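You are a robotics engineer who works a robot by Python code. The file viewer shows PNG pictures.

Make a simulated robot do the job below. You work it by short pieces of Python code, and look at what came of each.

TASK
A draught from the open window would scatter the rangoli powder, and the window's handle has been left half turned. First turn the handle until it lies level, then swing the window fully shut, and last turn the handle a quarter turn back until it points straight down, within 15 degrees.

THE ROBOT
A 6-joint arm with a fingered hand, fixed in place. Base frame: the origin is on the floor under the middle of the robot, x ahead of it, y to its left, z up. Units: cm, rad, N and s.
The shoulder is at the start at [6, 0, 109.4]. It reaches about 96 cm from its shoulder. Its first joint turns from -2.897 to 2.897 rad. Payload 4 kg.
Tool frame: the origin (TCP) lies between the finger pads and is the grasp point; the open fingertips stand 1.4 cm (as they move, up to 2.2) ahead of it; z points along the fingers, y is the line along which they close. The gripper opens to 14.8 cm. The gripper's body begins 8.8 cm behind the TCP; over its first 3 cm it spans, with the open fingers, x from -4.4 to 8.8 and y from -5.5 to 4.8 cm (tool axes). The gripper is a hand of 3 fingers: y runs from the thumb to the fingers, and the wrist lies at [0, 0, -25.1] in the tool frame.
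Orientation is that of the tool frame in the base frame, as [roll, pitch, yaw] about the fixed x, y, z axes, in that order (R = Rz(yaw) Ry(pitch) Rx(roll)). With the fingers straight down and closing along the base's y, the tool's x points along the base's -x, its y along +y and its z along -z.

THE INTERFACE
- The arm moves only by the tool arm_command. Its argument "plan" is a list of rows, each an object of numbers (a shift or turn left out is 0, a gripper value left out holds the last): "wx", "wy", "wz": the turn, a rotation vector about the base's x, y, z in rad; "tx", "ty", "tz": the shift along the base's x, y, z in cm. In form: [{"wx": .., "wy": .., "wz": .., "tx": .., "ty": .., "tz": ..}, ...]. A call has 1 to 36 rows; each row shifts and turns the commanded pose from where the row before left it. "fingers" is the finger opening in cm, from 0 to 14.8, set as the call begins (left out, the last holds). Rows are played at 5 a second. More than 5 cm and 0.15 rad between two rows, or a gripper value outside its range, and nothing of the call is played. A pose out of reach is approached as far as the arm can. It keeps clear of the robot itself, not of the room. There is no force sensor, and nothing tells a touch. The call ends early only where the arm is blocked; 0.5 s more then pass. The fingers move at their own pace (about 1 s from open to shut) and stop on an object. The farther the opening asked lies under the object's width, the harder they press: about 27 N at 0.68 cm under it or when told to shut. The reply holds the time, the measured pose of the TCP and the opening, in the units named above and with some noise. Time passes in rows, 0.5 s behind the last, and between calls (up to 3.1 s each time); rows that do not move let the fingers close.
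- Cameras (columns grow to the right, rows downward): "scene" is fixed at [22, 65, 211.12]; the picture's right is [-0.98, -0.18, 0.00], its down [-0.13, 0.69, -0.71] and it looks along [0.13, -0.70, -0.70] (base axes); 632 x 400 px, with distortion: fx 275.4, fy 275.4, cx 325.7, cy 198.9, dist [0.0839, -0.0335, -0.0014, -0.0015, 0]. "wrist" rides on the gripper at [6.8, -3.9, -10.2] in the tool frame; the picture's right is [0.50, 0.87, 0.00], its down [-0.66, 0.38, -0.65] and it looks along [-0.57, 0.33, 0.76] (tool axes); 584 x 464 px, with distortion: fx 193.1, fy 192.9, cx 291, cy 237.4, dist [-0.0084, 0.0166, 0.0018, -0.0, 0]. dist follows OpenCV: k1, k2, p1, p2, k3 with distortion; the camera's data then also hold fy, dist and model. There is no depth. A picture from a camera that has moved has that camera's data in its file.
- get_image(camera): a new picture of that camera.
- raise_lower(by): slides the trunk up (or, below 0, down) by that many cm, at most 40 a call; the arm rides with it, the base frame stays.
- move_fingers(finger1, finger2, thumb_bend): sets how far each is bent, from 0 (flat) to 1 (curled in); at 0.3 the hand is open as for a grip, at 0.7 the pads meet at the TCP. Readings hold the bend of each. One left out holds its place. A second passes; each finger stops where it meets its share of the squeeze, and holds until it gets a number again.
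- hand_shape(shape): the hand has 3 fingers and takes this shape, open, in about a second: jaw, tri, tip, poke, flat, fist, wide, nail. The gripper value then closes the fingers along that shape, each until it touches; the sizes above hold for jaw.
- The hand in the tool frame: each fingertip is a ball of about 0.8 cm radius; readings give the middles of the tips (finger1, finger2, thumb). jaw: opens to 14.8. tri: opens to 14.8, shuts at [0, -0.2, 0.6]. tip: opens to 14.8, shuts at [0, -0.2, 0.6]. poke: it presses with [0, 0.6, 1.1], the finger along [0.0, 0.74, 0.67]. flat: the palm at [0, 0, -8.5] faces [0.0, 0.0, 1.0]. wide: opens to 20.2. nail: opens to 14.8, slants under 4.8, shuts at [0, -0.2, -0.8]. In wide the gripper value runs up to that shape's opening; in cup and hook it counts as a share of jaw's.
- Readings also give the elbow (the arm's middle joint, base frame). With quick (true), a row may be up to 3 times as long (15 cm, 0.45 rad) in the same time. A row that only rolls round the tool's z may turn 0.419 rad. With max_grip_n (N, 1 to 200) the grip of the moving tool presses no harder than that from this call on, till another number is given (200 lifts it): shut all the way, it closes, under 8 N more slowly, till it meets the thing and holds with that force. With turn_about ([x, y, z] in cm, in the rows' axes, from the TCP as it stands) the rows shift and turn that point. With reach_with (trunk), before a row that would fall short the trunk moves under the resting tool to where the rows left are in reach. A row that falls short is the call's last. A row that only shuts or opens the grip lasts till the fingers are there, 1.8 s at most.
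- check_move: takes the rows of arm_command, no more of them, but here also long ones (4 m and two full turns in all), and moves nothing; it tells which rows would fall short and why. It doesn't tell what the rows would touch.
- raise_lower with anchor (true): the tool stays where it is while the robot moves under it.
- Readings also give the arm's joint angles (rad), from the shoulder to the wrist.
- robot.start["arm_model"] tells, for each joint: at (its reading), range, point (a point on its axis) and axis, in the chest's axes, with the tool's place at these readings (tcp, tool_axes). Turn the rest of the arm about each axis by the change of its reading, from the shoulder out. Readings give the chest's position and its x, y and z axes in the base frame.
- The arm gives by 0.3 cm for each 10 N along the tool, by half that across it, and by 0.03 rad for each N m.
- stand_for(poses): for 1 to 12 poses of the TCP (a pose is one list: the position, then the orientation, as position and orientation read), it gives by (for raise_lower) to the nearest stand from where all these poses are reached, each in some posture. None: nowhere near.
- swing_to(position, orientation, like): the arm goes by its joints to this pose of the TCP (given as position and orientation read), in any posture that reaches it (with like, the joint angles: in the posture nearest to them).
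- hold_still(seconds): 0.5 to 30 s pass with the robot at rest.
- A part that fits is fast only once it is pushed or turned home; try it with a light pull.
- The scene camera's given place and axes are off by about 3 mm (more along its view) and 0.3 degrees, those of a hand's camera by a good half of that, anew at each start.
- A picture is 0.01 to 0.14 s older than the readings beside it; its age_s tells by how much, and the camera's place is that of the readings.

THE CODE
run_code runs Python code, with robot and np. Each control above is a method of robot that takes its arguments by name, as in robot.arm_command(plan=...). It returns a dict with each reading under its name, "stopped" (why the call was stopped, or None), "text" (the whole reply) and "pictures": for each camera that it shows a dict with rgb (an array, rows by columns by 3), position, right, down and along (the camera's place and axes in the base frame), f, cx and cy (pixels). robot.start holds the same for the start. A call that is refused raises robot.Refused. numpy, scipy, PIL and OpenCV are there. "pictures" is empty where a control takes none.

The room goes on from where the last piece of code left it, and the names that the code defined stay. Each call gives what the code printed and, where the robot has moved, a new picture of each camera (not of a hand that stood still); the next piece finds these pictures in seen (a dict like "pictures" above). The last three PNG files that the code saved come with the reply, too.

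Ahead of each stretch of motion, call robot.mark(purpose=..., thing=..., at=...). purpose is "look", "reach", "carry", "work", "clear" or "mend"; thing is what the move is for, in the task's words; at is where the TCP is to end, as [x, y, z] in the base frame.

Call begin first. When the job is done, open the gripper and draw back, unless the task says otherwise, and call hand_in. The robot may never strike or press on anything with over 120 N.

Request:
begin()

```text
The code runs in /workdir/runs/start0.
time: 0.0
position: [33.58, -5.96, 124.03]
orientation: [-3.142, 0.001, 3.141]
width: 14.79
shape: jaw
bend: [0.3, 0.3, 0.3]
fingertips: [[7.1, 4.06, 0.68], [-7.09, 4.08, 0.56], [0.03, -8.18, 0.59]]
joint angles: [0.216, -0.175, 0.0, 1.85, -0.546, 1.766, -2.332]
elbow: [2.74, 0.7, 148.74]
trunk travel left (down, up): [-52.5, 6.5]
chest position: [0.0, -0.0, 109.38]
chest axes: [[1.0, 0.0, 0.0002], [0.0, 1.0, -0.0003], [-0.0002, 0.0003, 1.0]]
at 0 s; pictures: scene, wrist
```

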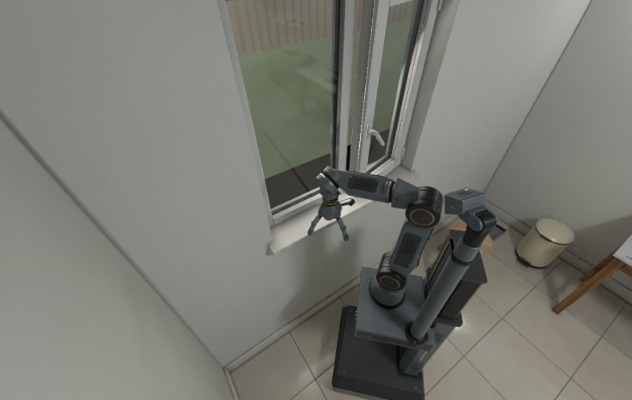

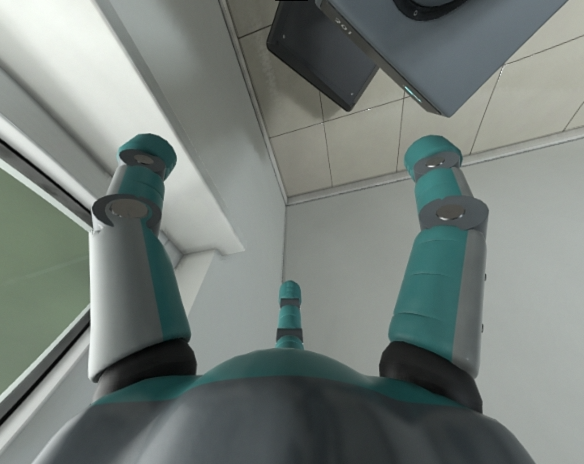

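```python
from PIL import Image
import cv2, json
s=robot.start
print({k:v for k,v in s.items() if k not in('pictures','text')})
for k,p in s['pictures'].items():
    print(k,{a:b for a,b in p.items() if a!='rgb'})
im=s['pictures']['scene']['rgb']
def crop(im,x0,y0,x1,y1,k,name):
    Image.fromarray(im[y0:y1,x0:x1]).resize(((x1-x0)*k,(y1-y0)*k),Image.BICUBIC).save(name)
crop(im,200,0,480,270,4,'a.png')
crop(im,330,90,430,200,9,'b.png')
```

```text
{'stopped': None, 'time': 0.0, 'position': [33.58, -5.96, 124.03], 'orientation': [-3.142, 0.001, 3.141], 'width': 14.79, 'shape': 'jaw', 'bend': [0.3, 0.3, 0.3], 'fingertips': [[7.1, 4.06, 0.68], [-7.09, 4.08, 0.56], [0.03, -8.18, 0.59]], 'joint angles': [0.216, -0.175, 0.0, 1.85, -0.546, 1.766, -2.332], 'elbow': [2.74, 0.7, 148.74], 'trunk travel left (down, up)': [-52.5, 6.5], 'chest position': [0.0, -0.0, 109.38], 'chest axes': [[1.0, 0.0, 0.0002], [0.0, 1.0, -0.0003], [-0.0002, 0.0003, 1.0]], 'arm_model': {'at': [0.2159, -0.17523, 0.0, 1.85057, -0.54576, 1.76575, -2.33246], 'range': [[-2.86234, 2.86234], [-1.46608, 2.05949], [0.0, 0.0], [0.03491, 2.56563], [-2.86234, 2.86234], [-2.86234, 2.86234], [-3.00197, 3.00197]], 'point': [[6.02, -0.03, -16.55], [6.03, -0.03, 0.05], [4.03, 0.4, 11.63], [2.98, 0.62, 39.32], [13.05, -1.59, 42.02], [33.66, -6.1, 39.8], [33.66, -6.1, 32.8]], 'axis': [[-0.0002, 0.0003, -1.0], [0.2142, 0.9768, 0.0003], [0.0, 0.0, 0.0], [0.2142, 0.9768, 0.0003], [0.9714, -0.213, -0.1046], [0.5985, 0.6266, -0.4992], [0.0005, 0.0011, -1.0]], 'slides': [False, False, False, False, False, False, False], 'tcp': [33.67, -6.08, 14.73], 'tool_axes': [[-1.0, 0.001, -0.0005], [0.001, 1.0, 0.0011], [0.0005, 0.0011, -1.0]]}}
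scene {'position': array([ 22.  ,  65.  , 211.12]), 'right': array([-0.9834, -0.1815,  0.    ]), 'down': array([-0.1273,  0.69  , -0.7125]), 'along': array([ 0.1293, -0.7007, -0.7017]), 'f': 275.4, 'cx': 325.7, 'cy': 198.9, 'fy': 275.4, 'dist': array([ 0.0839, -0.0335, -0.0014, -0.0015,  0.    ]), 'model': 'radial', 'age_s': 0.072}
wrist {'position': array([ 26.78, -10.02, 134.28]), 'right': array([-0.498 ,  0.8671, -0.0011]), 'down': array([0.6544, 0.3767, 0.6557]), 'along': array([ 0.5689,  0.3258, -0.7551]), 'f': 193.1, 'cx': 291.0, 'cy': 237.4, 'fy': 192.9, 'dist': array([-0.0084,  0.0166,  0.0018, -0.    ,  0.    ]), 'model': 'radial', 'age_s': 0.033}
at 0 s; pictures: a.png, b.png
```

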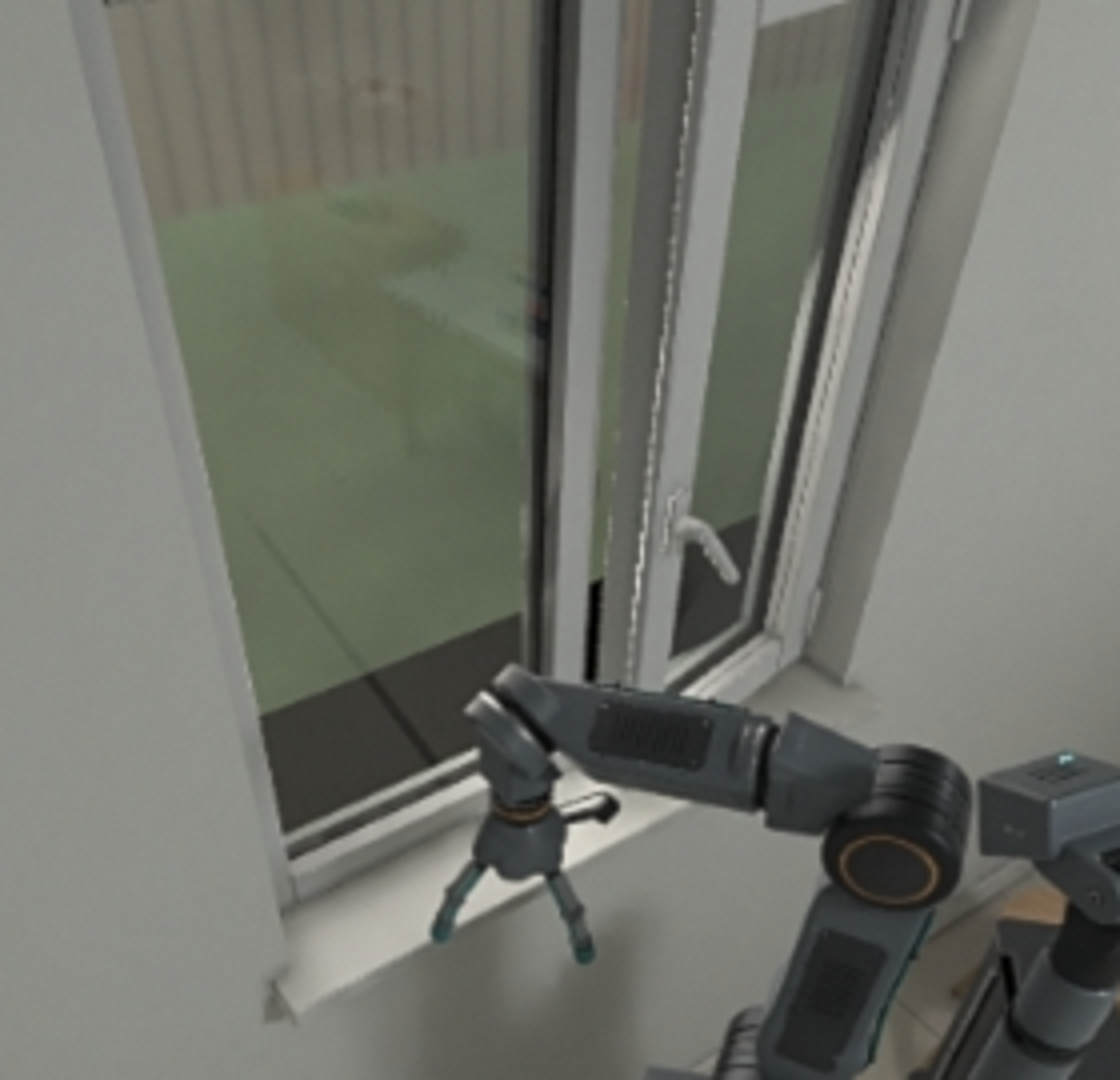

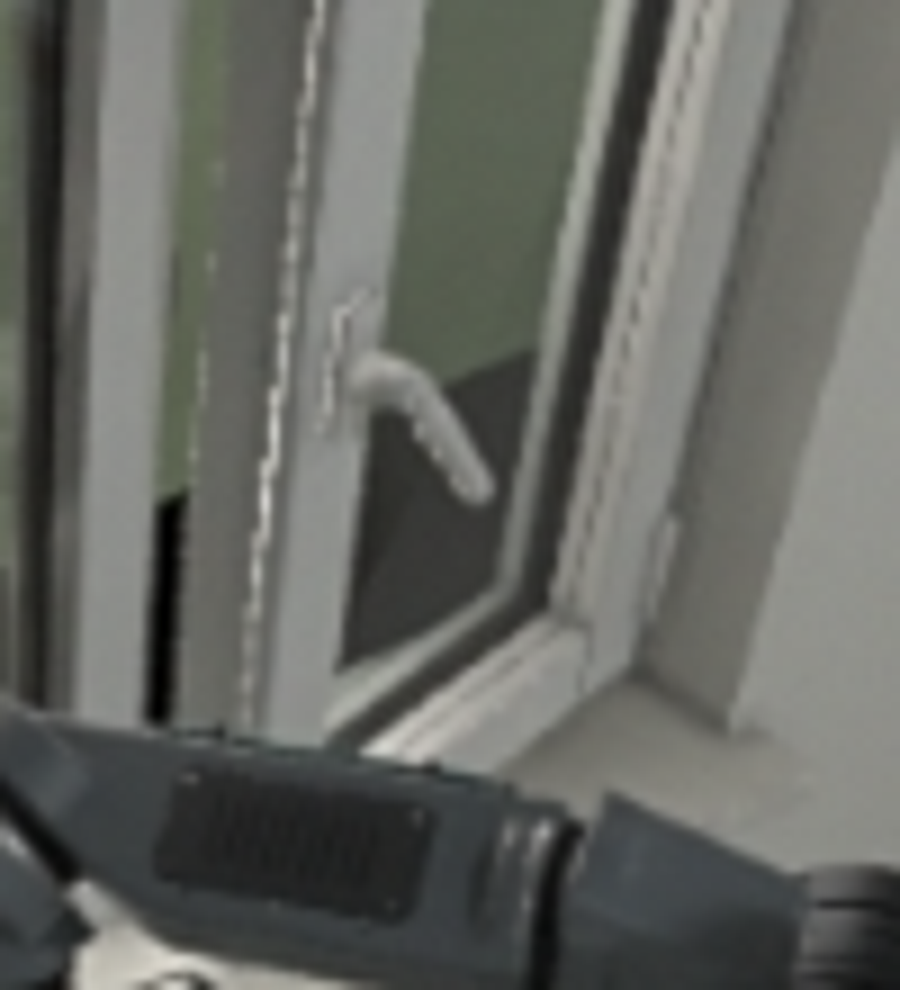

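```python
from scipy.spatial.transform import Rotation as Rot
def ray(c,u,v):
    K=np.array([[c['f'],0,c['cx']],[0,c['fy'],c['cy']],[0,0,1]])
    x,y=cv2.undistortPoints(np.array([[[u,v]]],float),K,np.array(c['dist'],float))[0,0]
    d=c['right']*x+c['down']*y+c['along']; return d/np.linalg.norm(d)
def proj(c,P):
    P=np.atleast_2d(P).astype(float)-c['position']
    K=np.array([[c['f'],0,c['cx']],[0,c['fy'],c['cy']],[0,0,1]])
    Q=np.stack([P@c['right'],P@c['down'],P@c['along']],1)
    return cv2.projectPoints(Q,np.zeros(3),np.zeros(3),K,np.array(c['dist'],float))[0][:,0]
def onz(c,u,v,z):
    d=ray(c,u,v); return c['position']+d*(z-c['position'][2])/d[2]
def onplane(c,u,v,p,n):
    d=ray(c,u,v); return c['position']+d*((np.array(p)-c['position'])@n)/(d@n)
def avg(cam,n=10):
    L=[robot.get_image(camera=cam)['pictures'][cam] for i in range(n)]
    c=dict(L[-1]); c['rgb']=np.mean([l['rgb'] for l in L],0).round().astype(np.uint8); return c
S0=avg('scene',12); W0=avg('wrist',6)
def crop(im,x0,y0,x1,y1,k,name,grid=10,gain=None):
    a=im[y0:y1,x0:x1]
    if gain: a=np.clip((a.astype(float)-gain[0])*255/(gain[1]-gain[0]),0,255).astype(np.uint8)
    b=cv2.resize(a,None,fx=k,fy=k,interpolation=cv2.INTER_CUBIC)
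    if grid:
        for x in range(-(-x0//grid)*grid,x1,grid):
            X=int((x-x0+.5)*k); cv2.line(b,(X,0),(X,8),(255,255,0),1); cv2.putText(b,str(x),(X-12,20),0,.4,(255,255,0),1)
        for y in range(-(-y0//grid)*grid,y1,grid):
            Y=int((y-y0+.5)*k); cv2.line(b,(0,Y),(8,Y),(255,255,0),1); cv2.putText(b,str(y),(10,Y+4),0,.4,(255,255,0),1)
    Image.fromarray(b).save(name)
crop(S0['rgb'],200,150,530,400,4,'a.png',20)
crop(S0['rgb'],330,90,430,200,10,'b.png',10,(30,200))
crop(W0['rgb'],0,0,584,464,2,'c.png',40)
for uv in [(226,371),(232,372),(290,333),(340,298),(500,232),(632,300)]:
    print(uv,onz(S0,*uv,0))
```

```text
(226, 371) [95.81584543 24.19470717  0.        ]
(232, 372) [91.7266967  24.07967724  0.        ]
(290, 333) [61.12364673 -5.2970343   0.        ]
(340, 298) [ 29.31023247 -37.46296241   0.        ]
(500, 232) [-110.49858114 -131.60819501    0.        ]
(632, 300) [-1.90926994e+02 -7.92673053e+01 -2.84217094e-14]
at 0 s; pictures: a.png, b.png, c.png
```

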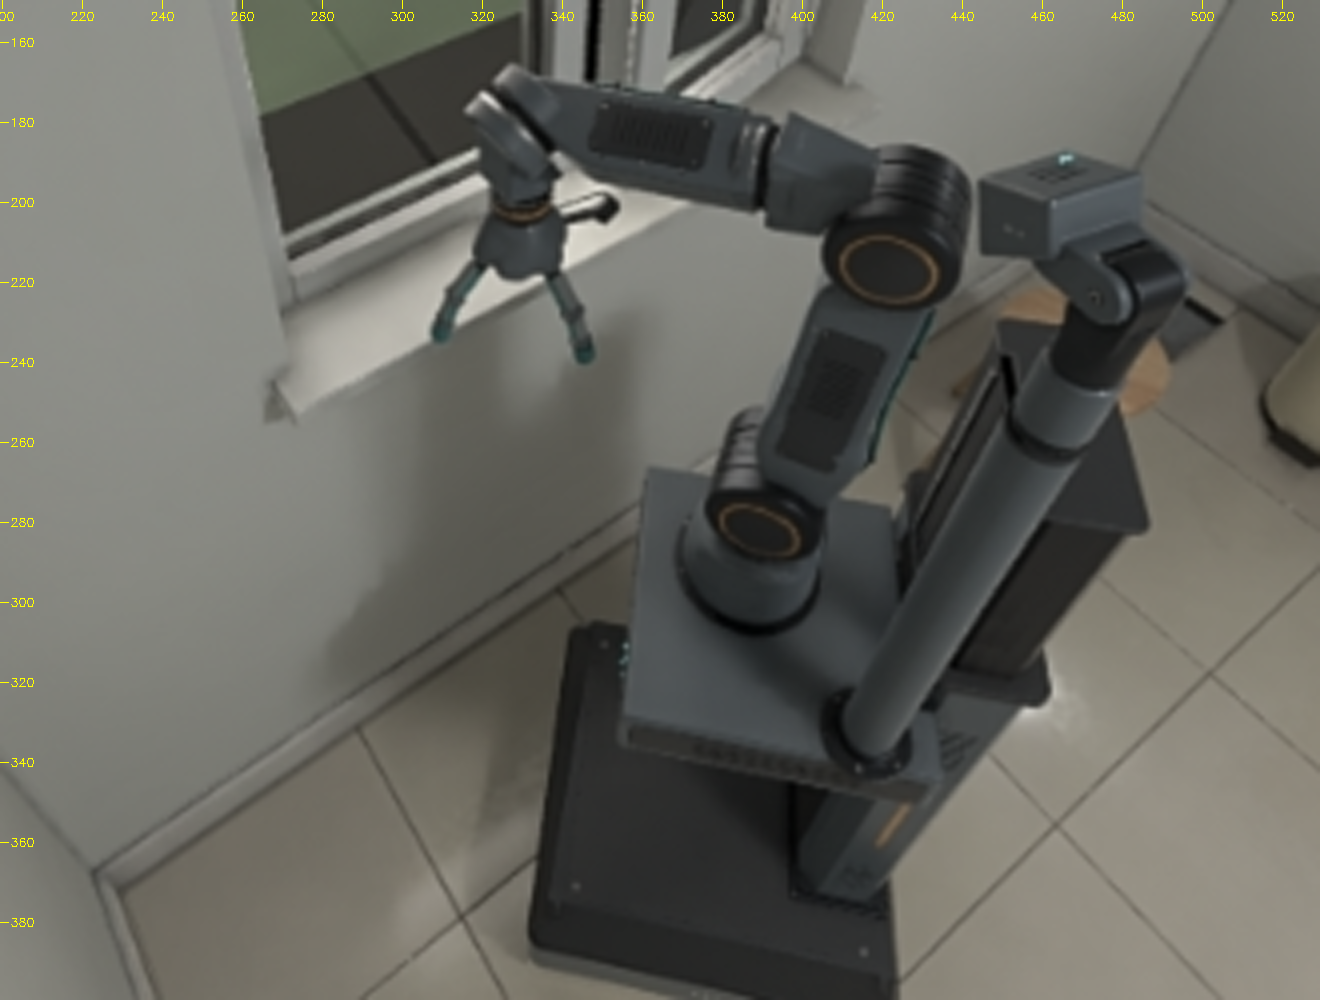

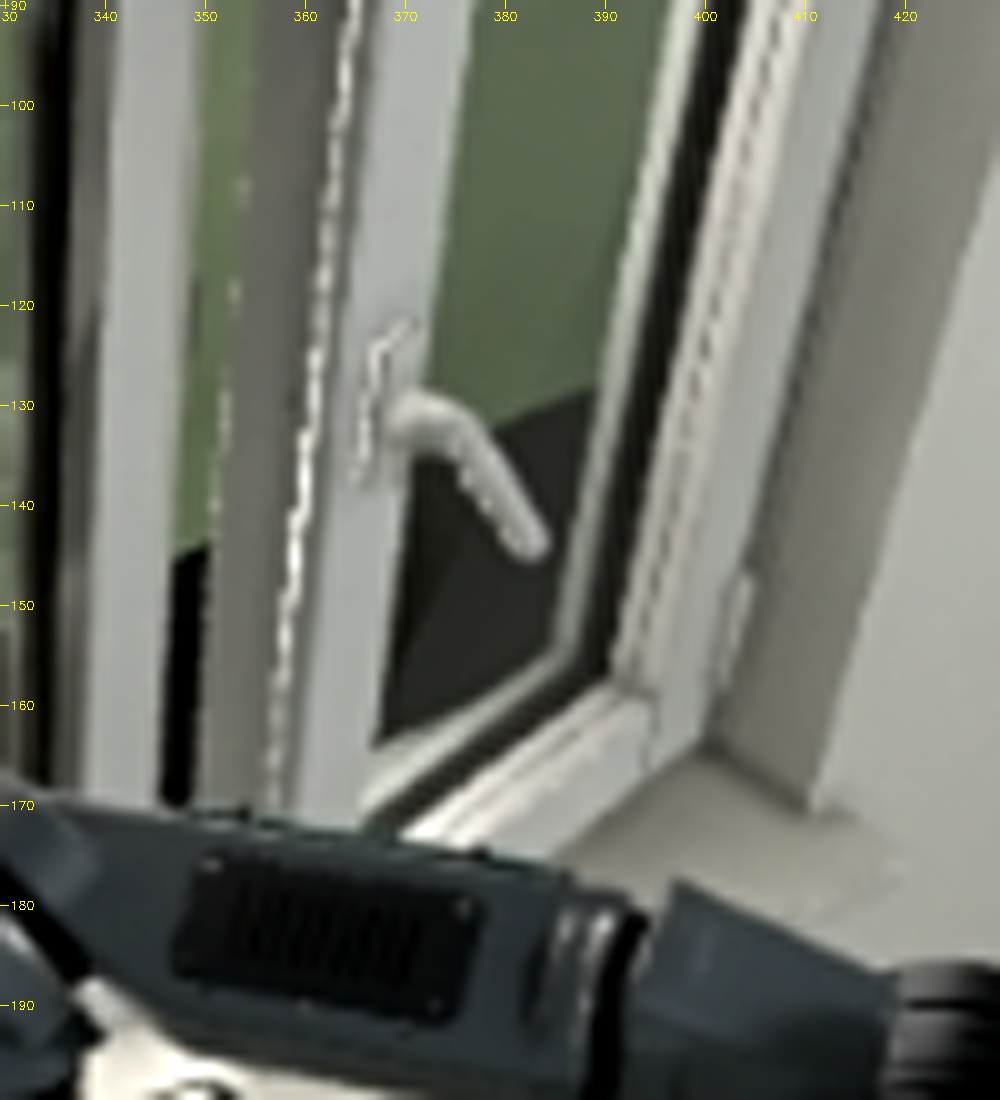

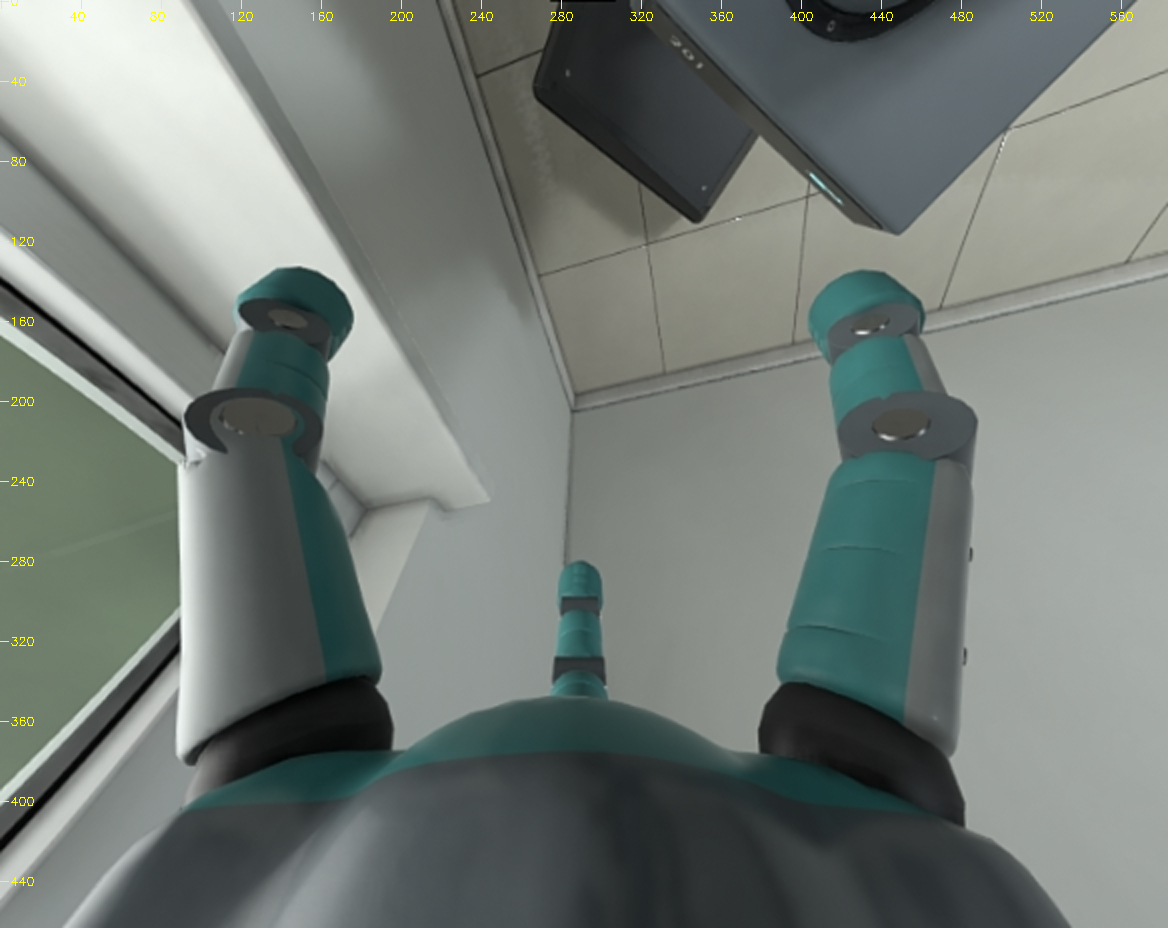

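```python
def tri(*obs):
    A=np.zeros((3,3));b=np.zeros(3);L=[]
    for c,u,v in obs:
        d=ray(c,u,v);M=np.eye(3)-np.outer(d,d);A+=M;b+=M@c['position'];L.append((M,c['position']))
    P=np.linalg.solve(A,b); return P,[round(float(np.linalg.norm(M@(P-p))),2) for M,p in L]
np.set_printoptions(precision=2,suppress=True)
F=[onz(S0,*uv,0) for uv in [(229.5,371.5),(289,331),(338.5,297)]]+[onz(W0,*uv,0) for uv in [(287.5,197),(269,137),(238,37)]]
print(np.array(F))
print('sill corner',tri((S0,274,252),(W0,244.5,248)))
print('reveal corner',tri((S0,271,241),(W0,214,248.5)))
print('frame corner',tri((S0,270,229),(W0,182,254)))
crop(S0['rgb'],245,190,325,270,12,'a.png',10,(30,220))
crop(W0['rgb'],140,200,260,320,8,'b.png',10)
crop(S0['rgb'],320,0,470,120,8,'c.png',10,(30,200))
```

```text
[[ 93.45  24.08   0.  ]
 [ 62.22  -6.48   0.  ]
 [ 30.6  -38.06   0.  ]
 [ 93.07  24.74   0.  ]
 [ 61.51  -6.36   0.  ]
 [ 29.49 -38.08   0.  ]]
sill corner (array([ 59.15,  -4.04, 102.48]), [0.26, 0.26])
reveal corner (array([ 62.73, -10.03, 102.39]), [0.12, 0.12])
frame corner (array([ 64.82, -15.48, 104.84]), [0.13, 0.13])
at 0 s; pictures: a.png, b.png, c.png
```

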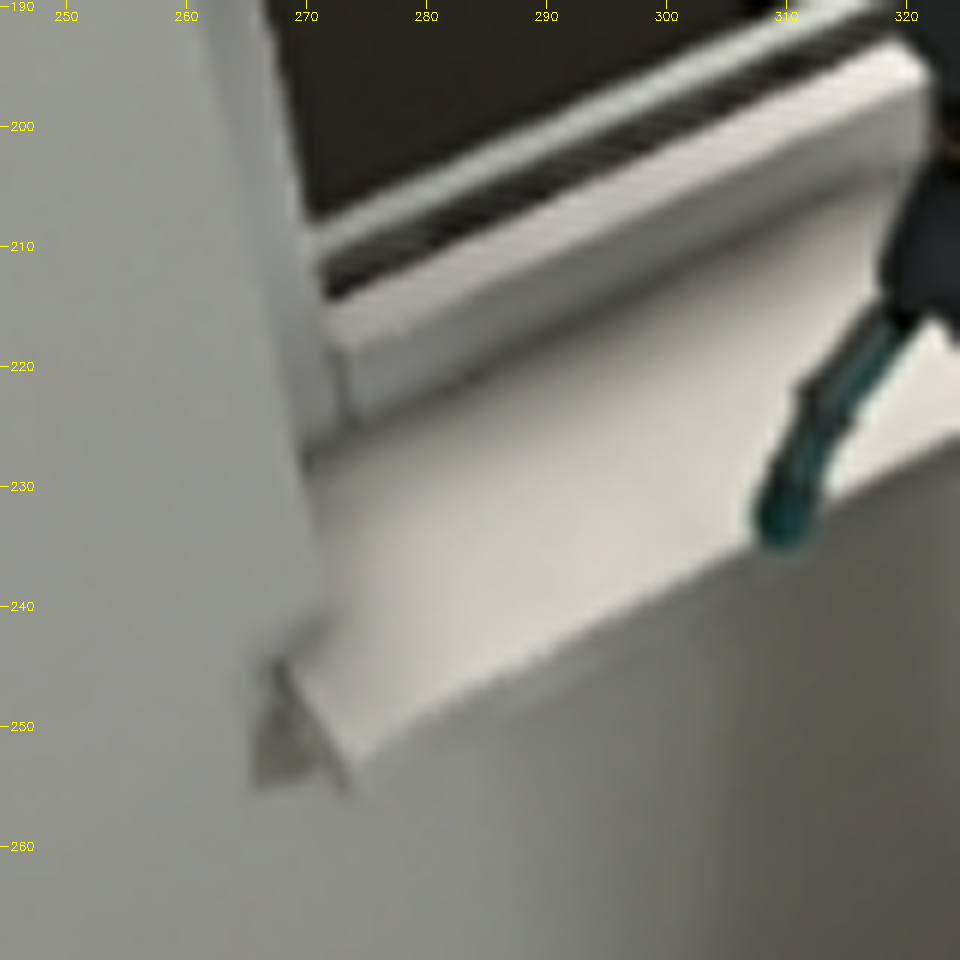

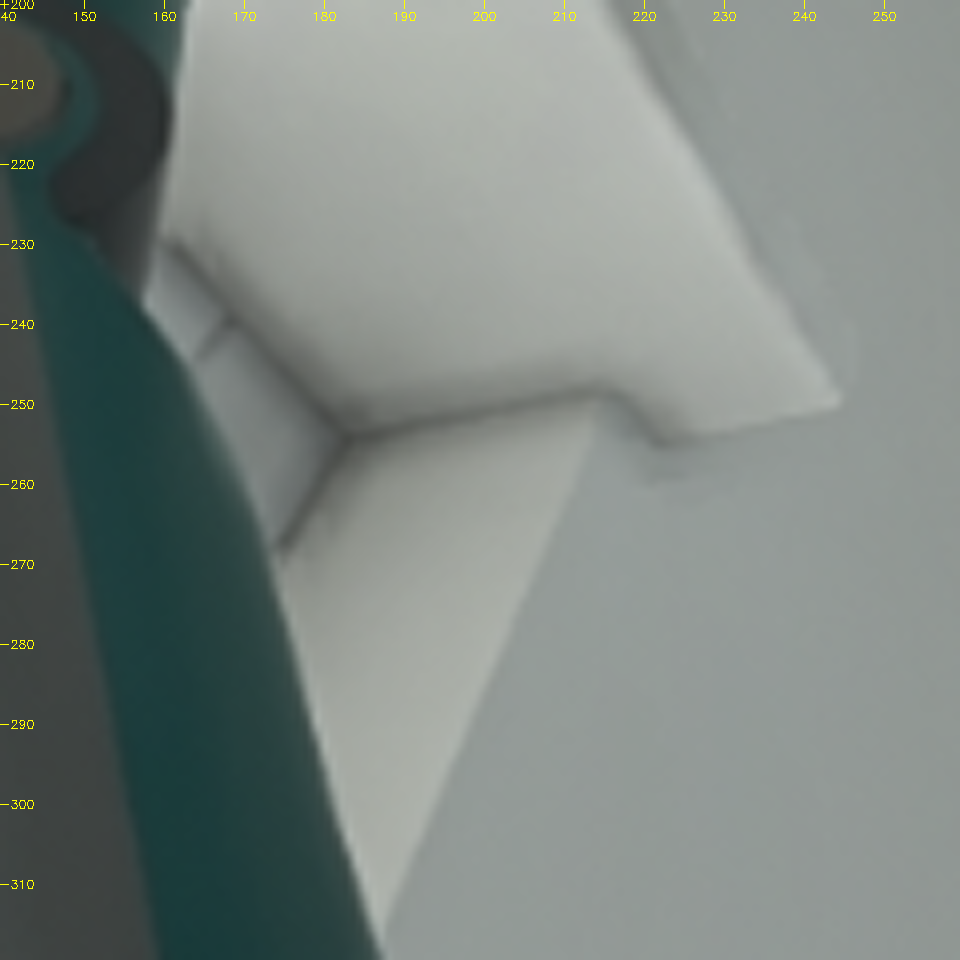

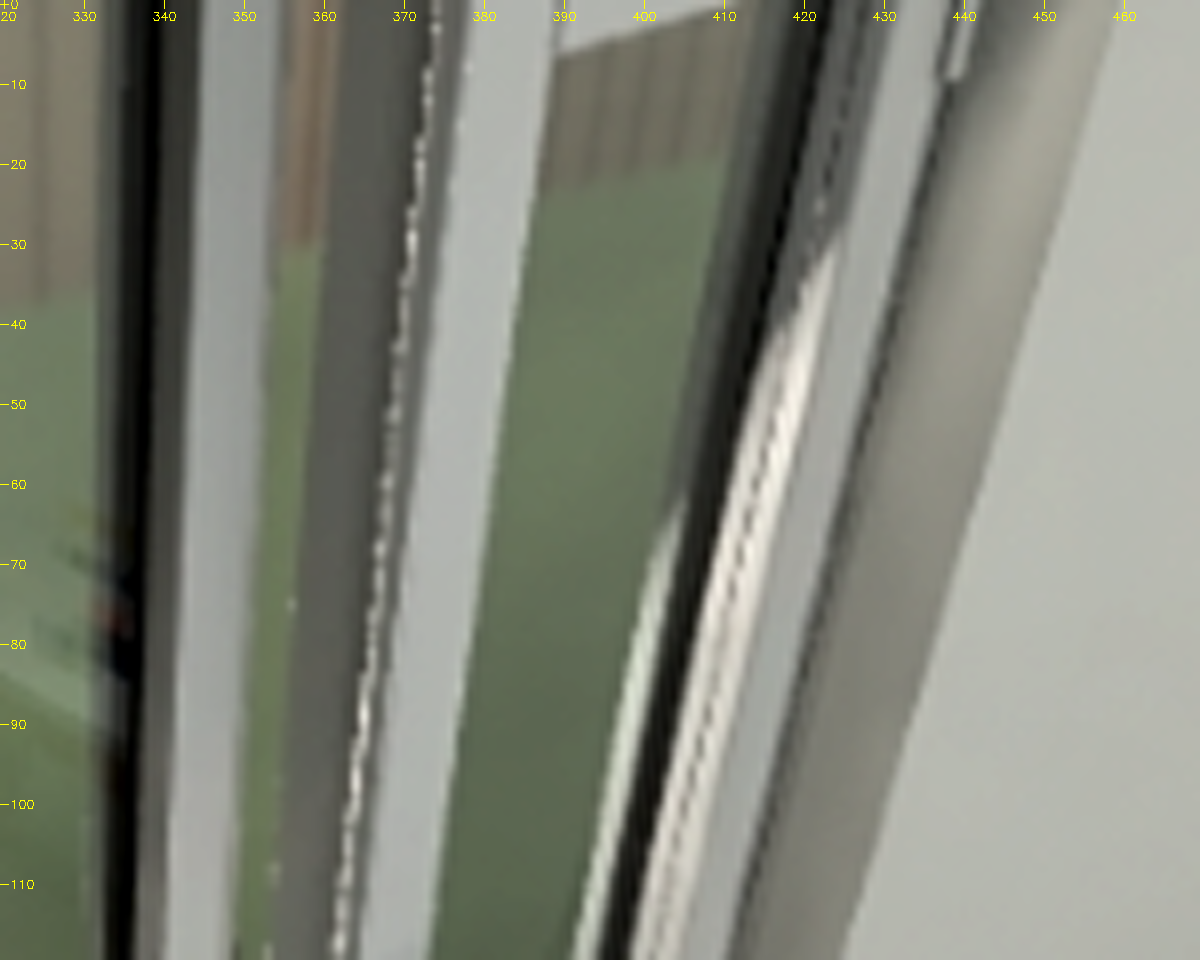

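```python
th=np.radians(44.66); A=np.array([-np.cos(th),-np.sin(th),0]); N=np.array([-np.sin(th),np.cos(th),0]); Z=np.array([0,0,1.])
Wm=np.stack([A,N,Z])
w=lambda P: Wm@np.array(P)
b=lambda q: Wm.T@np.array(q,float)
zs=102.45
print('floor',[w(f) for f in F])
for nm,c,uv in [('sillc',S0,(274,252.7)),('sillc',W0,(244.7,250)),('sill-wall',S0,(267.5,244.5)),('sill-wall',W0,(222.5,255)),('rev',W0,(214,249)),('frame',W0,(183,254)),('frame2',W0,(168.5,239.5)),('frame2',S0,(274,225.5)),('frame',S0,(300,213)),('frame',S0,(316,204.5)),('sill edge',S0,(320,227.3)),('sill edge',S0,(368,202)),('far rev',S0,(411,171)),('far frame',S0,(400,164)),('far sill',S0,(420,176))]:
    print(nm,w(onz(c,*uv,zs)))
print('cam',w(S0['position']),'tcp',w(s['position']))
```

```text
floor [array([-83.4 , -48.55,   0.  ]), array([-39.7 , -48.34,   0.  ]), array([  4.98, -48.58,   0.  ]), array([-83.59, -47.82,   0.  ]), array([-39.28, -47.76,   0.  ]), array([  5.79, -47.81,   0.  ])]
sillc [-39.39 -44.43 102.45]
sillc [-39.72 -44.39 102.45]
sill-wall [-39.85 -50.4  102.45]
sill-wall [-39.92 -50.17 102.45]
rev [-37.61 -51.11 102.45]
frame [-37.22 -59.02 102.45]
frame2 [-32.4  -59.32 102.45]
frame2 [-32.   -59.31 102.45]
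frame [-16.69 -59.33 102.45]
frame [ -6.2  -59.86 102.45]
sill edge [-13.28 -45.09 102.45]
sill edge [ 18.74 -45.25 102.45]
far rev [ 58.42 -51.09 102.45]
far frame [ 57.96 -60.05 102.45]
far sill [ 59.28 -44.62 102.45]
cam [-61.34  30.77 211.12] tcp [-19.7  -27.84 124.03]
at 0 s; pictures: none, as the robot has not moved
```

```python
def atn(c,uv,n): return w(onplane(c,*uv,N*n,N))
for nm,uv in [('mull L',(340,120)),('mull L',(344,20)),('mull R',(348,120)),('mull R',(353.5,20)),('hinge lo top',(404.5,147)),('hinge lo bot',(402,158)),('hinge hi',(438.5,9)),]:
    print(nm,atn(S0,uv,-59.3),atn(S0,uv,-57))
for z in [104,106,108,110,112]:
    for nm,p,q in [('bot',(399,163.3),(385.5,175.3)),('top',(394,159.5),(376,173.7)),('gask',(390.5,157.3),(369.5,173.3)),('outer',(385.5,154.5),(367,164.3))]:
        P=w(onz(S0,*p,z));Q=w(onz(S0,*q,z));d=Q-P
        print(z,nm,P,Q,np.degrees(np.arctan2(d[1],-d[0])).round(1))
for nm,uv in [('sash outer',(353,120)),('glint',(361.7,120)),('face L',(364.3,120)),('face R',(373,120)),('rose',(368,130)),('knee',(375,131.5)),('tip',(382.5,144))]:
    print(nm,[atn(S0,uv,n) for n in (-55,-50,-45,-40,-35)])
```

```text
mull L [  7.65 -59.3  149.12] [  5.88 -57.   150.71]
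mull L [  7.61 -59.3  186.34] [  5.85 -57.   186.97]
mull R [ 12.25 -59.3  147.7 ] [ 10.37 -57.   149.32]
mull R [ 11.83 -59.3  185.81] [  9.96 -57.   186.46]
hinge lo top [ 57.33 -59.3  115.92] [ 54.3  -57.   118.35]
hinge lo bot [ 57.51 -59.3  107.77] [ 54.47 -57.   110.41]
hinge hi [ 57.13 -59.3  183.65] [ 54.1  -57.   184.35]
104 bot [ 56.26 -59.63 104.  ] [ 41.13 -55.66 104.  ] 14.7
104 top [ 56.5  -64.33 104.  ] [ 37.44 -60.04 104.  ] 12.7
104 gask [ 56.32 -67.35 104.  ] [ 34.44 -62.56 104.  ] 12.3
104 outer [ 55.78 -71.48 104.  ] [ 38.99 -70.29 104.  ] 4.0
106 bot [ 54.06 -57.94 106.  ] [ 39.22 -54.05 106.  ] 14.7
106 top [ 54.3  -62.56 106.  ] [ 35.59 -58.34 106.  ] 12.7
106 gask [ 54.12 -65.52 106.  ] [ 32.65 -60.82 106.  ] 12.3
106 outer [ 53.6  -69.57 106.  ] [ 37.11 -68.41 106.  ] 4.0
108 bot [ 51.87 -56.25 108.  ] [ 37.31 -52.43 108.  ] 14.7
108 top [ 52.1  -60.78 108.  ] [ 33.75 -56.65 108.  ] 12.7
108 gask [ 51.92 -63.68 108.  ] [ 30.86 -59.08 108.  ] 12.3
108 outer [ 51.41 -67.66 108.  ] [ 35.24 -66.52 108.  ] 4.0
110 bot [ 49.67 -54.57 110.  ] [ 35.39 -50.82 110.  ] 14.7
110 top [ 49.9 -59.  110. ] [ 31.91 -54.95 110.  ] 12.7
110 gask [ 49.73 -61.85 110.  ] [ 29.07 -57.34 110.  ] 12.3
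110 outer [ 49.22 -65.75 110.  ] [ 33.37 -64.63 110.  ] 4.0
112 bot [ 47.48 -52.88 112.  ] [ 33.48 -49.21 112.  ] 14.7
112 top [ 47.7  -57.23 112.  ] [ 30.06 -53.26 112.  ] 12.7
112 gask [ 47.53 -60.02 112.  ] [ 27.28 -55.59 112.  ] 12.3
112 outer [ 47.04 -63.84 112.  ] [ 31.49 -62.75 112.  ] 4.0
sash outer [array([ 11.58, -55.  , 149.84]), array([  7.33, -50.  , 153.42]), array([  3.08, -45.  , 156.99]), array([ -1.17, -40.  , 160.56]), array([ -5.42, -35.  , 164.13])]
glint [array([ 16.73, -55.  , 148.24]), array([ 12.18, -50.  , 151.91]), array([  7.63, -45.  , 155.57]), array([  3.07, -40.  , 159.24]), array([ -1.48, -35.  , 162.9 ])]
face L [array([ 18.31, -55.  , 147.74]), array([ 13.67, -50.  , 151.44]), array([  9.03, -45.  , 155.13]), array([  4.38, -40.  , 158.83]), array([ -0.26, -35.  , 162.52])]
face R [array([ 23.81, -55.  , 146.03]), array([ 18.85, -50.  , 149.82]), array([ 13.88, -45.  , 153.61]), array([  8.92, -40.  , 157.41]), array([  3.95, -35.  , 161.2 ])]
rose [array([ 21.41, -55.  , 141.61]), array([ 16.59, -50.  , 145.66]), array([ 11.76, -45.  , 149.72]), array([  6.94, -40.  , 153.77]), array([  2.11, -35.  , 157.82])]
knee [array([ 26.23, -55.  , 139.16]), array([ 21.12, -50.  , 143.36]), array([ 16.02, -45.  , 147.55]), array([ 10.91, -40.  , 151.75]), array([  5.81, -35.  , 155.94])]
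tip [array([ 33.07, -55.  , 129.46]), array([ 27.57, -50.  , 134.22]), array([ 22.06, -45.  , 138.98]), array([ 16.56, -40.  , 143.74]), array([ 11.06, -35.  , 148.5 ])]
at 0 s; pictures: none, as the robot has not moved
```

```python
from scipy.optimize import least_squares
M=s['arm_model']; q0=np.array(M['at']); rng=np.array(M['range']); idx=[0,1,3,4,5,6]
def fk(q,ch=109.38,pts=False):
    R=np.eye(3);t=np.zeros(3);L=[]
    for i in range(7):
        p=np.array(M['point'][i]);L.append(R@p+t+[0,0,ch])
        if i==2: continue
        ax=np.array(M['axis'][i]);ax=ax/np.linalg.norm(ax)
        Ri=Rot.from_rotvec(ax*(q[i]-q0[i])).as_matrix()
        t=t+R@(p-Ri@p);R=R@Ri
    P=R@np.array(M['tcp'])+t+[0,0,ch];Rt=R@np.array(M['tool_axes']).T
    return (P,Rt,L) if pts else (P,Rt)
def ik(P,Rt,qs,ch=109.38):
    def full(x):
        q=np.zeros(7);q[idx]=x;return q
    def f(x):
        p,r=fk(full(x),ch);return np.r_[(p-P)/20,Rot.from_matrix(r@Rt.T).as_rotvec()]
    r=least_squares(f,np.array(qs)[idx],method='lm');return full(r.x),np.linalg.norm(r.fun)
def sashdirs(phi):
    ph=np.radians(phi); return A*np.cos(ph)-N*np.sin(ph), A*np.sin(ph)+N*np.cos(ph)   # toward hinge, normal to room
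H=b([54.5,-57,0]); rad=40.3; off=4.5; zp=147.3
def gpose(phi,dn,r=7.5,back=0,flip=1):
    u,m=sashdirs(phi); d=u*np.cos(np.radians(dn))-Z*np.sin(np.radians(dn))
    P=H-u*rad+m*(off+back)+Z*zp+d*r
    x=d*flip;z=-m;return P,np.stack([x,np.cross(z,x),z],1)
def interp(P0,R0,P1,R1,n):
    rv=Rot.from_matrix(R1@R0.T).as_rotvec()
    return [(P0+(P1-P0)*k/n,Rot.from_rotvec(rv*k/n).as_matrix()@R0) for k in range(1,n+1)]
P0,R0=fk(q0)
for ch in (109.38,95,85):
  print('chest',ch)
  path=interp(P0+[0,0,ch-109.38],R0,*gpose(13,53,back=12),12)+[gpose(13,53,back=k) for k in (8,4,0)]+[gpose(13,d) for d in (35,18,0)]+[gpose(p,0) for p in (6,0)]+[gpose(0,d) for d in (22,45,67,90)]+[gpose(0,90,back=k) for k in (5,10,15)]
  q=q0
  for P,Rt in path:
    q,e=ik(P,Rt,q,ch);_,_,L=fk(q,ch,True);print(w(P),q,round(e,3),'elb',w(L[3]),'wr',w(L[5]))
```

```text
9   0.05  0.    1.75  1.15  1.6  -5.11] 0.0 elb [  0.88  -6.82 148.4 ] wr [ 28.84 -20.73 144.99]
[ 23.55 -45.24 147.3 ] [ 1.9   0.06  0.    1.67  1.13  1.6  -5.35] 0.0 elb [  1.05  -6.9  148.38] wr [ 29.2  -20.81 147.31]
[ 22.35 -49.1  147.3 ] [ 1.76  0.01  0.    1.73  1.3   1.28 -5.25] 0.0 elb [ -0.97  -6.51 148.62] wr [ 24.97 -24.16 147.31]
[ 21.7 -52.5 147.3] [ 1.63 -0.01  0.    1.74  1.45  1.   -5.2 ] 0.0 elb [ -1.72  -6.54 148.68] wr [ 21.7  -27.43 147.31]
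[ 21.15 -52.5  144.49] [ 1.62 -0.01  0.    1.84  1.53  1.01 -4.93] 0.0 elb [ -1.85  -6.46 148.69] wr [ 21.16 -27.43 144.5 ]
[ 19.5 -52.5 142. ] [ 1.59 -0.03  0.    1.94  1.62  0.99 -4.65] 0.0 elb [ -2.46  -6.02 148.74] wr [ 19.51 -27.43 142.  ]
[ 17.13 -52.5  140.4 ] [ 1.54 -0.06  0.    2.03  1.71  0.96 -4.34] 0.0 elb [ -3.4  -5.2 148.8] wr [ 17.13 -27.43 140.4 ]
[ 14.2 -52.5 139.8] [ 1.46 -0.11  0.    2.09  1.8   0.9  -3.99] 0.0 elb [ -4.55  -3.9  148.82] wr [ 14.2  -27.43 139.81]
[ 14.2 -47.5 139.8] [ 1.58 -0.2   0.    2.18  1.67  1.02 -3.95] 0.0 elb [ -7.29  -1.28 148.59] wr [ 14.2  -22.43 139.81]
[ 14.2 -42.5 139.8] [ 1.74 -0.29  0.    2.25  1.51  1.18 -3.93] 0.0 elb [-10.47   0.16 148.08] wr [ 14.2  -17.43 139.81]
[ 14.2 -37.5 139.8] [ 1.95 -0.36  0.    2.3   1.33  1.4  -3.94] 0.0 elb [-13.66  -0.11 147.46] wr [ 14.2  -12.43 139.81]
chest 95
[-16.09 -28.4  112.36] [ 0.3  -0.29  0.    1.87 -0.57  1.73 -2.4 ] 0.0 elb [ -0.72   2.33 133.73] wr [-15.46 -25.19 137.22]
[-12.51 -28.8  114.99] [ 0.42 -0.39  0.    1.87 -0.55  1.68 -2.51] 0.0 elb [ -0.2    6.25 132.8 ] wr [-11.26 -22.44 139.21]
[ -8.92 -29.21 117.63] [ 0.61 -0.47  0.    1.87 -0.47  1.61 -2.68] 0.0 elb [ -1.72   9.81 131.76] wr [ -7.06 -19.8  140.79]
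[ -5.34 -29.62 120.26] [ 0.9  -0.52  0.    1.85 -0.3   1.56 -2.95] 0.0 elb [ -5.98  11.91 130.93] wr [ -2.87 -17.33 141.97]
[ -1.75 -30.03 122.89] [ 1.27 -0.54  0.    1.83 -0.07  1.58 -3.33] 0.0 elb [-11.95  10.71 130.67] wr [  1.29 -15.07 142.78]
[  1.83 -30.43 125.52] [ 1.62 -0.51  0.    1.8   0.15  1.7  -3.7 ] 0.0 elb [-16.01   6.42 131.1 ] wr [  5.41 -13.07 143.25]
[  5.42 -30.84 128.15] [ 1.89 -0.45  0.    1.77  0.29  1.84 -3.98] 0.0 elb [-16.49   2.04 131.96] wr [  9.5  -11.38 143.42]
[  9.   -31.25 130.78] [ 2.05 -0.38  0.    1.73  0.41  1.94 -4.16] 0.0 elb [-14.67  -0.91 132.89] wr [ 13.53 -10.01 143.32]
[ 12.59 -31.65 133.42] [ 2.15 -0.29  0.    1.68  0.52  2.01 -4.27] 0.0 elb [-11.81  -2.62 133.68] wr [ 17.5   -9.02 143.01]
[ 16.17 -32.06 136.05] [ 2.2  -0.21  0.    1.63  0.63  2.05 -4.34] 0.0 elb [ -8.5   -3.59 134.21] wr [ 21.4   -8.42 142.54]
[ 19.76 -32.47 138.68] [ 2.23 -0.11  0.    1.56  0.76  2.06 -4.37] 0.0 elb [ -5.    -4.17 134.44] wr [ 25.23  -8.22 141.96]
[ 23.34 -32.87 141.31] [ 2.24 -0.02  0.    1.49  0.89  2.06 -4.38] 0.0 elb [ -1.4   -4.63 134.34] wr [ 28.98  -8.45 141.32]
[ 22.44 -36.77 141.31] [ 2.12 -0.03  0.    1.49  0.97  1.89 -4.29] 0.0 elb [ -1.63  -4.92 134.35] wr [ 28.08 -12.34 141.32]
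[ 21.54 -40.67 141.31] [ 2.   -0.02  0.    1.49  1.03  1.72 -4.21] 0.0 elb [ -1.44  -5.34 134.33] wr [ 27.18 -16.24 141.32]
[ 20.64 -44.57 141.31] [ 1.88  0.    0.    1.46  1.08  1.57 -4.14] 0.0 elb [ -0.88  -6.03 134.26] wr [ 26.28 -20.14 141.32]
[ 22.23 -44.93 143.  ] [ 1.89  0.05  0.    1.35  1.06  1.59 -4.4 ] 0.0 elb [  1.01  -6.93 134.  ] wr [ 27.87 -20.5  143.01]
[ 23.2  -45.15 144.98] [ 1.9   0.1   0.    1.22  1.04  1.6  -4.62] 0.0 elb [  2.59  -7.67 133.69] wr [ 28.83 -20.73 144.99]
[ 23.55 -45.24 147.3 ] [ 1.9   0.14  0.    1.09  1.01  1.61 -4.85] 0.0 elb [  3.96  -8.33 133.36] wr [ 29.19 -20.81 147.31]
[ 22.35 -49.1  147.3 ] [ 1.76  0.08  0.    1.16  1.04  1.3  -4.71] 0.0 elb [  1.52  -8.2  133.82] wr [ 24.97 -24.16 147.31]
[ 21.7 -52.5 147.3] [ 1.63  0.07  0.    1.18  1.02  1.04 -4.57] 0.0 elb [  0.49  -8.51 133.93] wr [ 21.7  -27.43 147.31]
[ 21.15 -52.5  144.49] [ 1.62  0.02  0.    1.33  1.11  1.   -4.31] 0.0 elb [ -0.77  -7.45 134.16] wr [ 21.15 -27.43 144.5 ]
[ 19.5 -52.5 142. ] [ 1.59 -0.03  0.    1.47  1.2   0.94 -4.  ] 0.0 elb [ -2.31  -6.16 134.35] wr [ 19.5  -27.43 142.  ]
[ 17.13 -52.5  140.4 ] [ 1.54 -0.08  0.    1.58  1.27  0.87 -3.67] 0.0 elb [ -3.79  -4.77 134.44] wr [ 17.13 -27.43 140.4 ]
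[ 14.2 -52.5 139.8] [ 1.46 -0.13  0.    1.65  1.3   0.78 -3.26] 0.0 elb [ -5.09  -3.23 134.42] wr [ 14.2  -27.43 139.81]
[ 14.2 -47.5 139.8] [ 1.58 -0.22  0.    1.73  1.27  0.93 -3.3 ] 0.0 elb [ -7.82  -0.76 134.13] wr [ 14.2  -22.43 139.81]
[ 14.2 -42.5 139.8] [ 1.74 -0.3   0.    1.8   1.21  1.12 -3.35] 0.0 elb [-10.87   0.45 133.6 ] wr [ 14.2  -17.43 139.81]
[ 14.2 -37.5 139.8] [ 1.95 -0.37  0.    1.84  1.14  1.37 -3.42] 0.0 elb [-13.85  -0.03 133.02] wr [ 14.2  -12.43 139.81]
chest 85
[-16.09 -28.4  103.2 ] [ 0.3  -0.28  0.    1.84 -0.58  1.76 -2.42] 0.0 elb [ -0.77   2.24 123.75] wr [-15.46 -25.19 128.05]
[-12.51 -28.8  106.66] [ 0.42 -0.38  0.    1.81 -0.58  1.74 -2.54] 0.0 elb [ -0.33   5.91 122.9 ] wr [-11.26 -22.44 130.88]
[ -8.92 -29.21 110.13] [ 0.61 -0.45  0.    1.77 -0.52  1.71 -2.72] 0.0 elb [ -1.85   9.06 122.04] wr [ -7.06 -19.8  133.29]
[ -5.34 -29.62 113.59] [ 0.9  -0.49  0.    1.72 -0.36  1.69 -2.99] 0.0 elb [ -5.85  10.7  121.45] wr [ -2.87 -17.33 135.3 ]
[ -1.75 -30.03 117.06] [ 1.27 -0.49  0.    1.66 -0.14  1.73 -3.34] 0.0 elb [-11.18   9.21 121.41] wr [  1.29 -15.07 136.95]
[  1.83 -30.43 120.52] [ 1.62 -0.45  0.    1.6   0.06  1.86 -3.68] 0.0 elb [-14.45   5.   121.96] wr [  5.41 -13.07 138.25]
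[  5.42 -30.84 123.99] [ 1.89 -0.39  0.    1.53  0.21  2.   -3.93] 0.0 elb [-14.28   0.9  122.8 ] wr [  9.5  -11.38 139.25]
[  9.   -31.25 127.45] [ 2.05 -0.3   0.    1.45  0.34  2.1  -4.06] 0.0 elb [-11.97  -1.78 123.6 ] wr [ 13.53 -10.01 139.99]
[ 12.59 -31.65 130.92] [ 2.15 -0.21  0.    1.36  0.47  2.15 -4.12] 0.0 elb [ -8.72  -3.3  124.18] wr [ 17.5   -9.02 140.51]
[ 16.17 -32.06 134.38] [ 2.2  -0.12  0.    1.26  0.61  2.15 -4.12] 0.0 elb [ -5.03  -4.15 124.44] wr [ 21.4   -8.42 140.87]
[ 19.76 -32.47 137.85] [ 2.23 -0.01  0.    1.14  0.77  2.11 -4.07] 0.0 elb [ -1.07  -4.7  124.31] wr [ 25.23  -8.22 141.12]
[ 23.34 -32.87 141.31] [ 2.24  0.1   0.    1.    0.93  2.04 -4.  ] 0.0 elb [  3.16  -5.2  123.73] wr [ 28.98  -8.45 141.32]
[ 22.44 -36.77 141.31] [ 2.12  0.09  0.    1.01  0.96  1.89 -3.92] 0.0 elb [  2.81  -6.03 123.77] wr [ 28.08 -12.34 141.32]
[ 21.54 -40.67 141.31] [ 2.    0.1   0.    1.    0.97  1.74 -3.84] 0.0 elb [  2.88  -6.99 123.7 ] wr [ 27.18 -16.24 141.32]
[ 20.64 -44.57 141.31] [ 1.88  0.12  0.    0.97  0.97  1.61 -3.77] 0.0 elb [  3.32  -8.21 123.51] wr [ 26.28 -20.14 141.32]
[ 22.23 -44.93 143.  ] [ 1.89  0.22  0.    0.76  0.94  1.64 -3.99] 0.0 elb [  6.62  -9.77 122.51] wr [ 27.87 -20.5  143.01]
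[ 23.2  -45.15 144.98] [ 1.9   0.36  0.    0.43  0.89  1.68 -4.11] 0.0 elb [ 11.37 -12.04 120.37] wr [ 28.83 -20.73 144.99]
[ 23.55 -45.24 147.3 ] [ 1.9   0.44  0.    0.22  0.89  1.66 -4.29] 0.056 elb [ 13.88 -13.32 118.83] wr [ 28.33 -20.55 145.77]
[ 22.35 -49.1  147.3 ] [ 1.76  0.42  0.    0.22  0.73  1.5  -4.16] 0.025 elb [ 11.81 -15.27 119.29] wr [ 24.62 -24.06 146.6 ]
[ 21.7 -52.5 147.3] [ 1.63  0.41  0.    0.22  0.56  1.36 -4.03] 0.016 elb [ 10.07 -17.11 119.42] wr [ 21.5  -27.36 146.83]
[ 21.15 -52.5  144.49] [ 1.62  0.21  0.    0.71  0.74  1.18 -3.85] 0.0 elb [  4.49 -12.24 122.62] wr [ 21.15 -27.43 144.5 ]
[ 19.5 -52.5 142. ] [ 1.59  0.1   0.    0.97  0.85  1.07 -3.56] 0.0 elb [  1.22  -9.61 123.69] wr [ 19.5  -27.43 142.  ]
[ 17.13 -52.5  140.4 ] [ 1.54  0.02  0.    1.13  0.89  0.98 -3.22] 0.0 elb [ -1.12  -7.67 124.17] wr [ 17.13 -27.43 140.4 ]
[ 14.2 -52.5 139.8] [ 1.46 -0.04  0.    1.22  0.89  0.89 -2.79] 0.0 elb [ -2.86  -6.03 124.38] wr [ 14.19 -27.43 139.81]
[ 14.2 -47.5 139.8] [ 1.58 -0.13  0.    1.31  0.94  1.01 -2.89] 0.0 elb [ -5.32  -3.22 124.42] wr [ 14.2  -22.43 139.81]
[ 14.2 -42.5 139.8] [ 1.74 -0.21  0.    1.38  0.98  1.18 -2.99] 0.0 elb [ -7.99  -1.61 124.18] wr [ 14.2  -17.43 139.81]
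[ 14.2 -37.5 139.8] [ 1.95 -0.27  0.    1.43  0.99  1.41 -3.1 ] 0.0 elb [-10.54  -1.49 123.84] wr [ 14.2  -12.43 139.81]
at 0 s; pictures: none, as the robot has not moved
```

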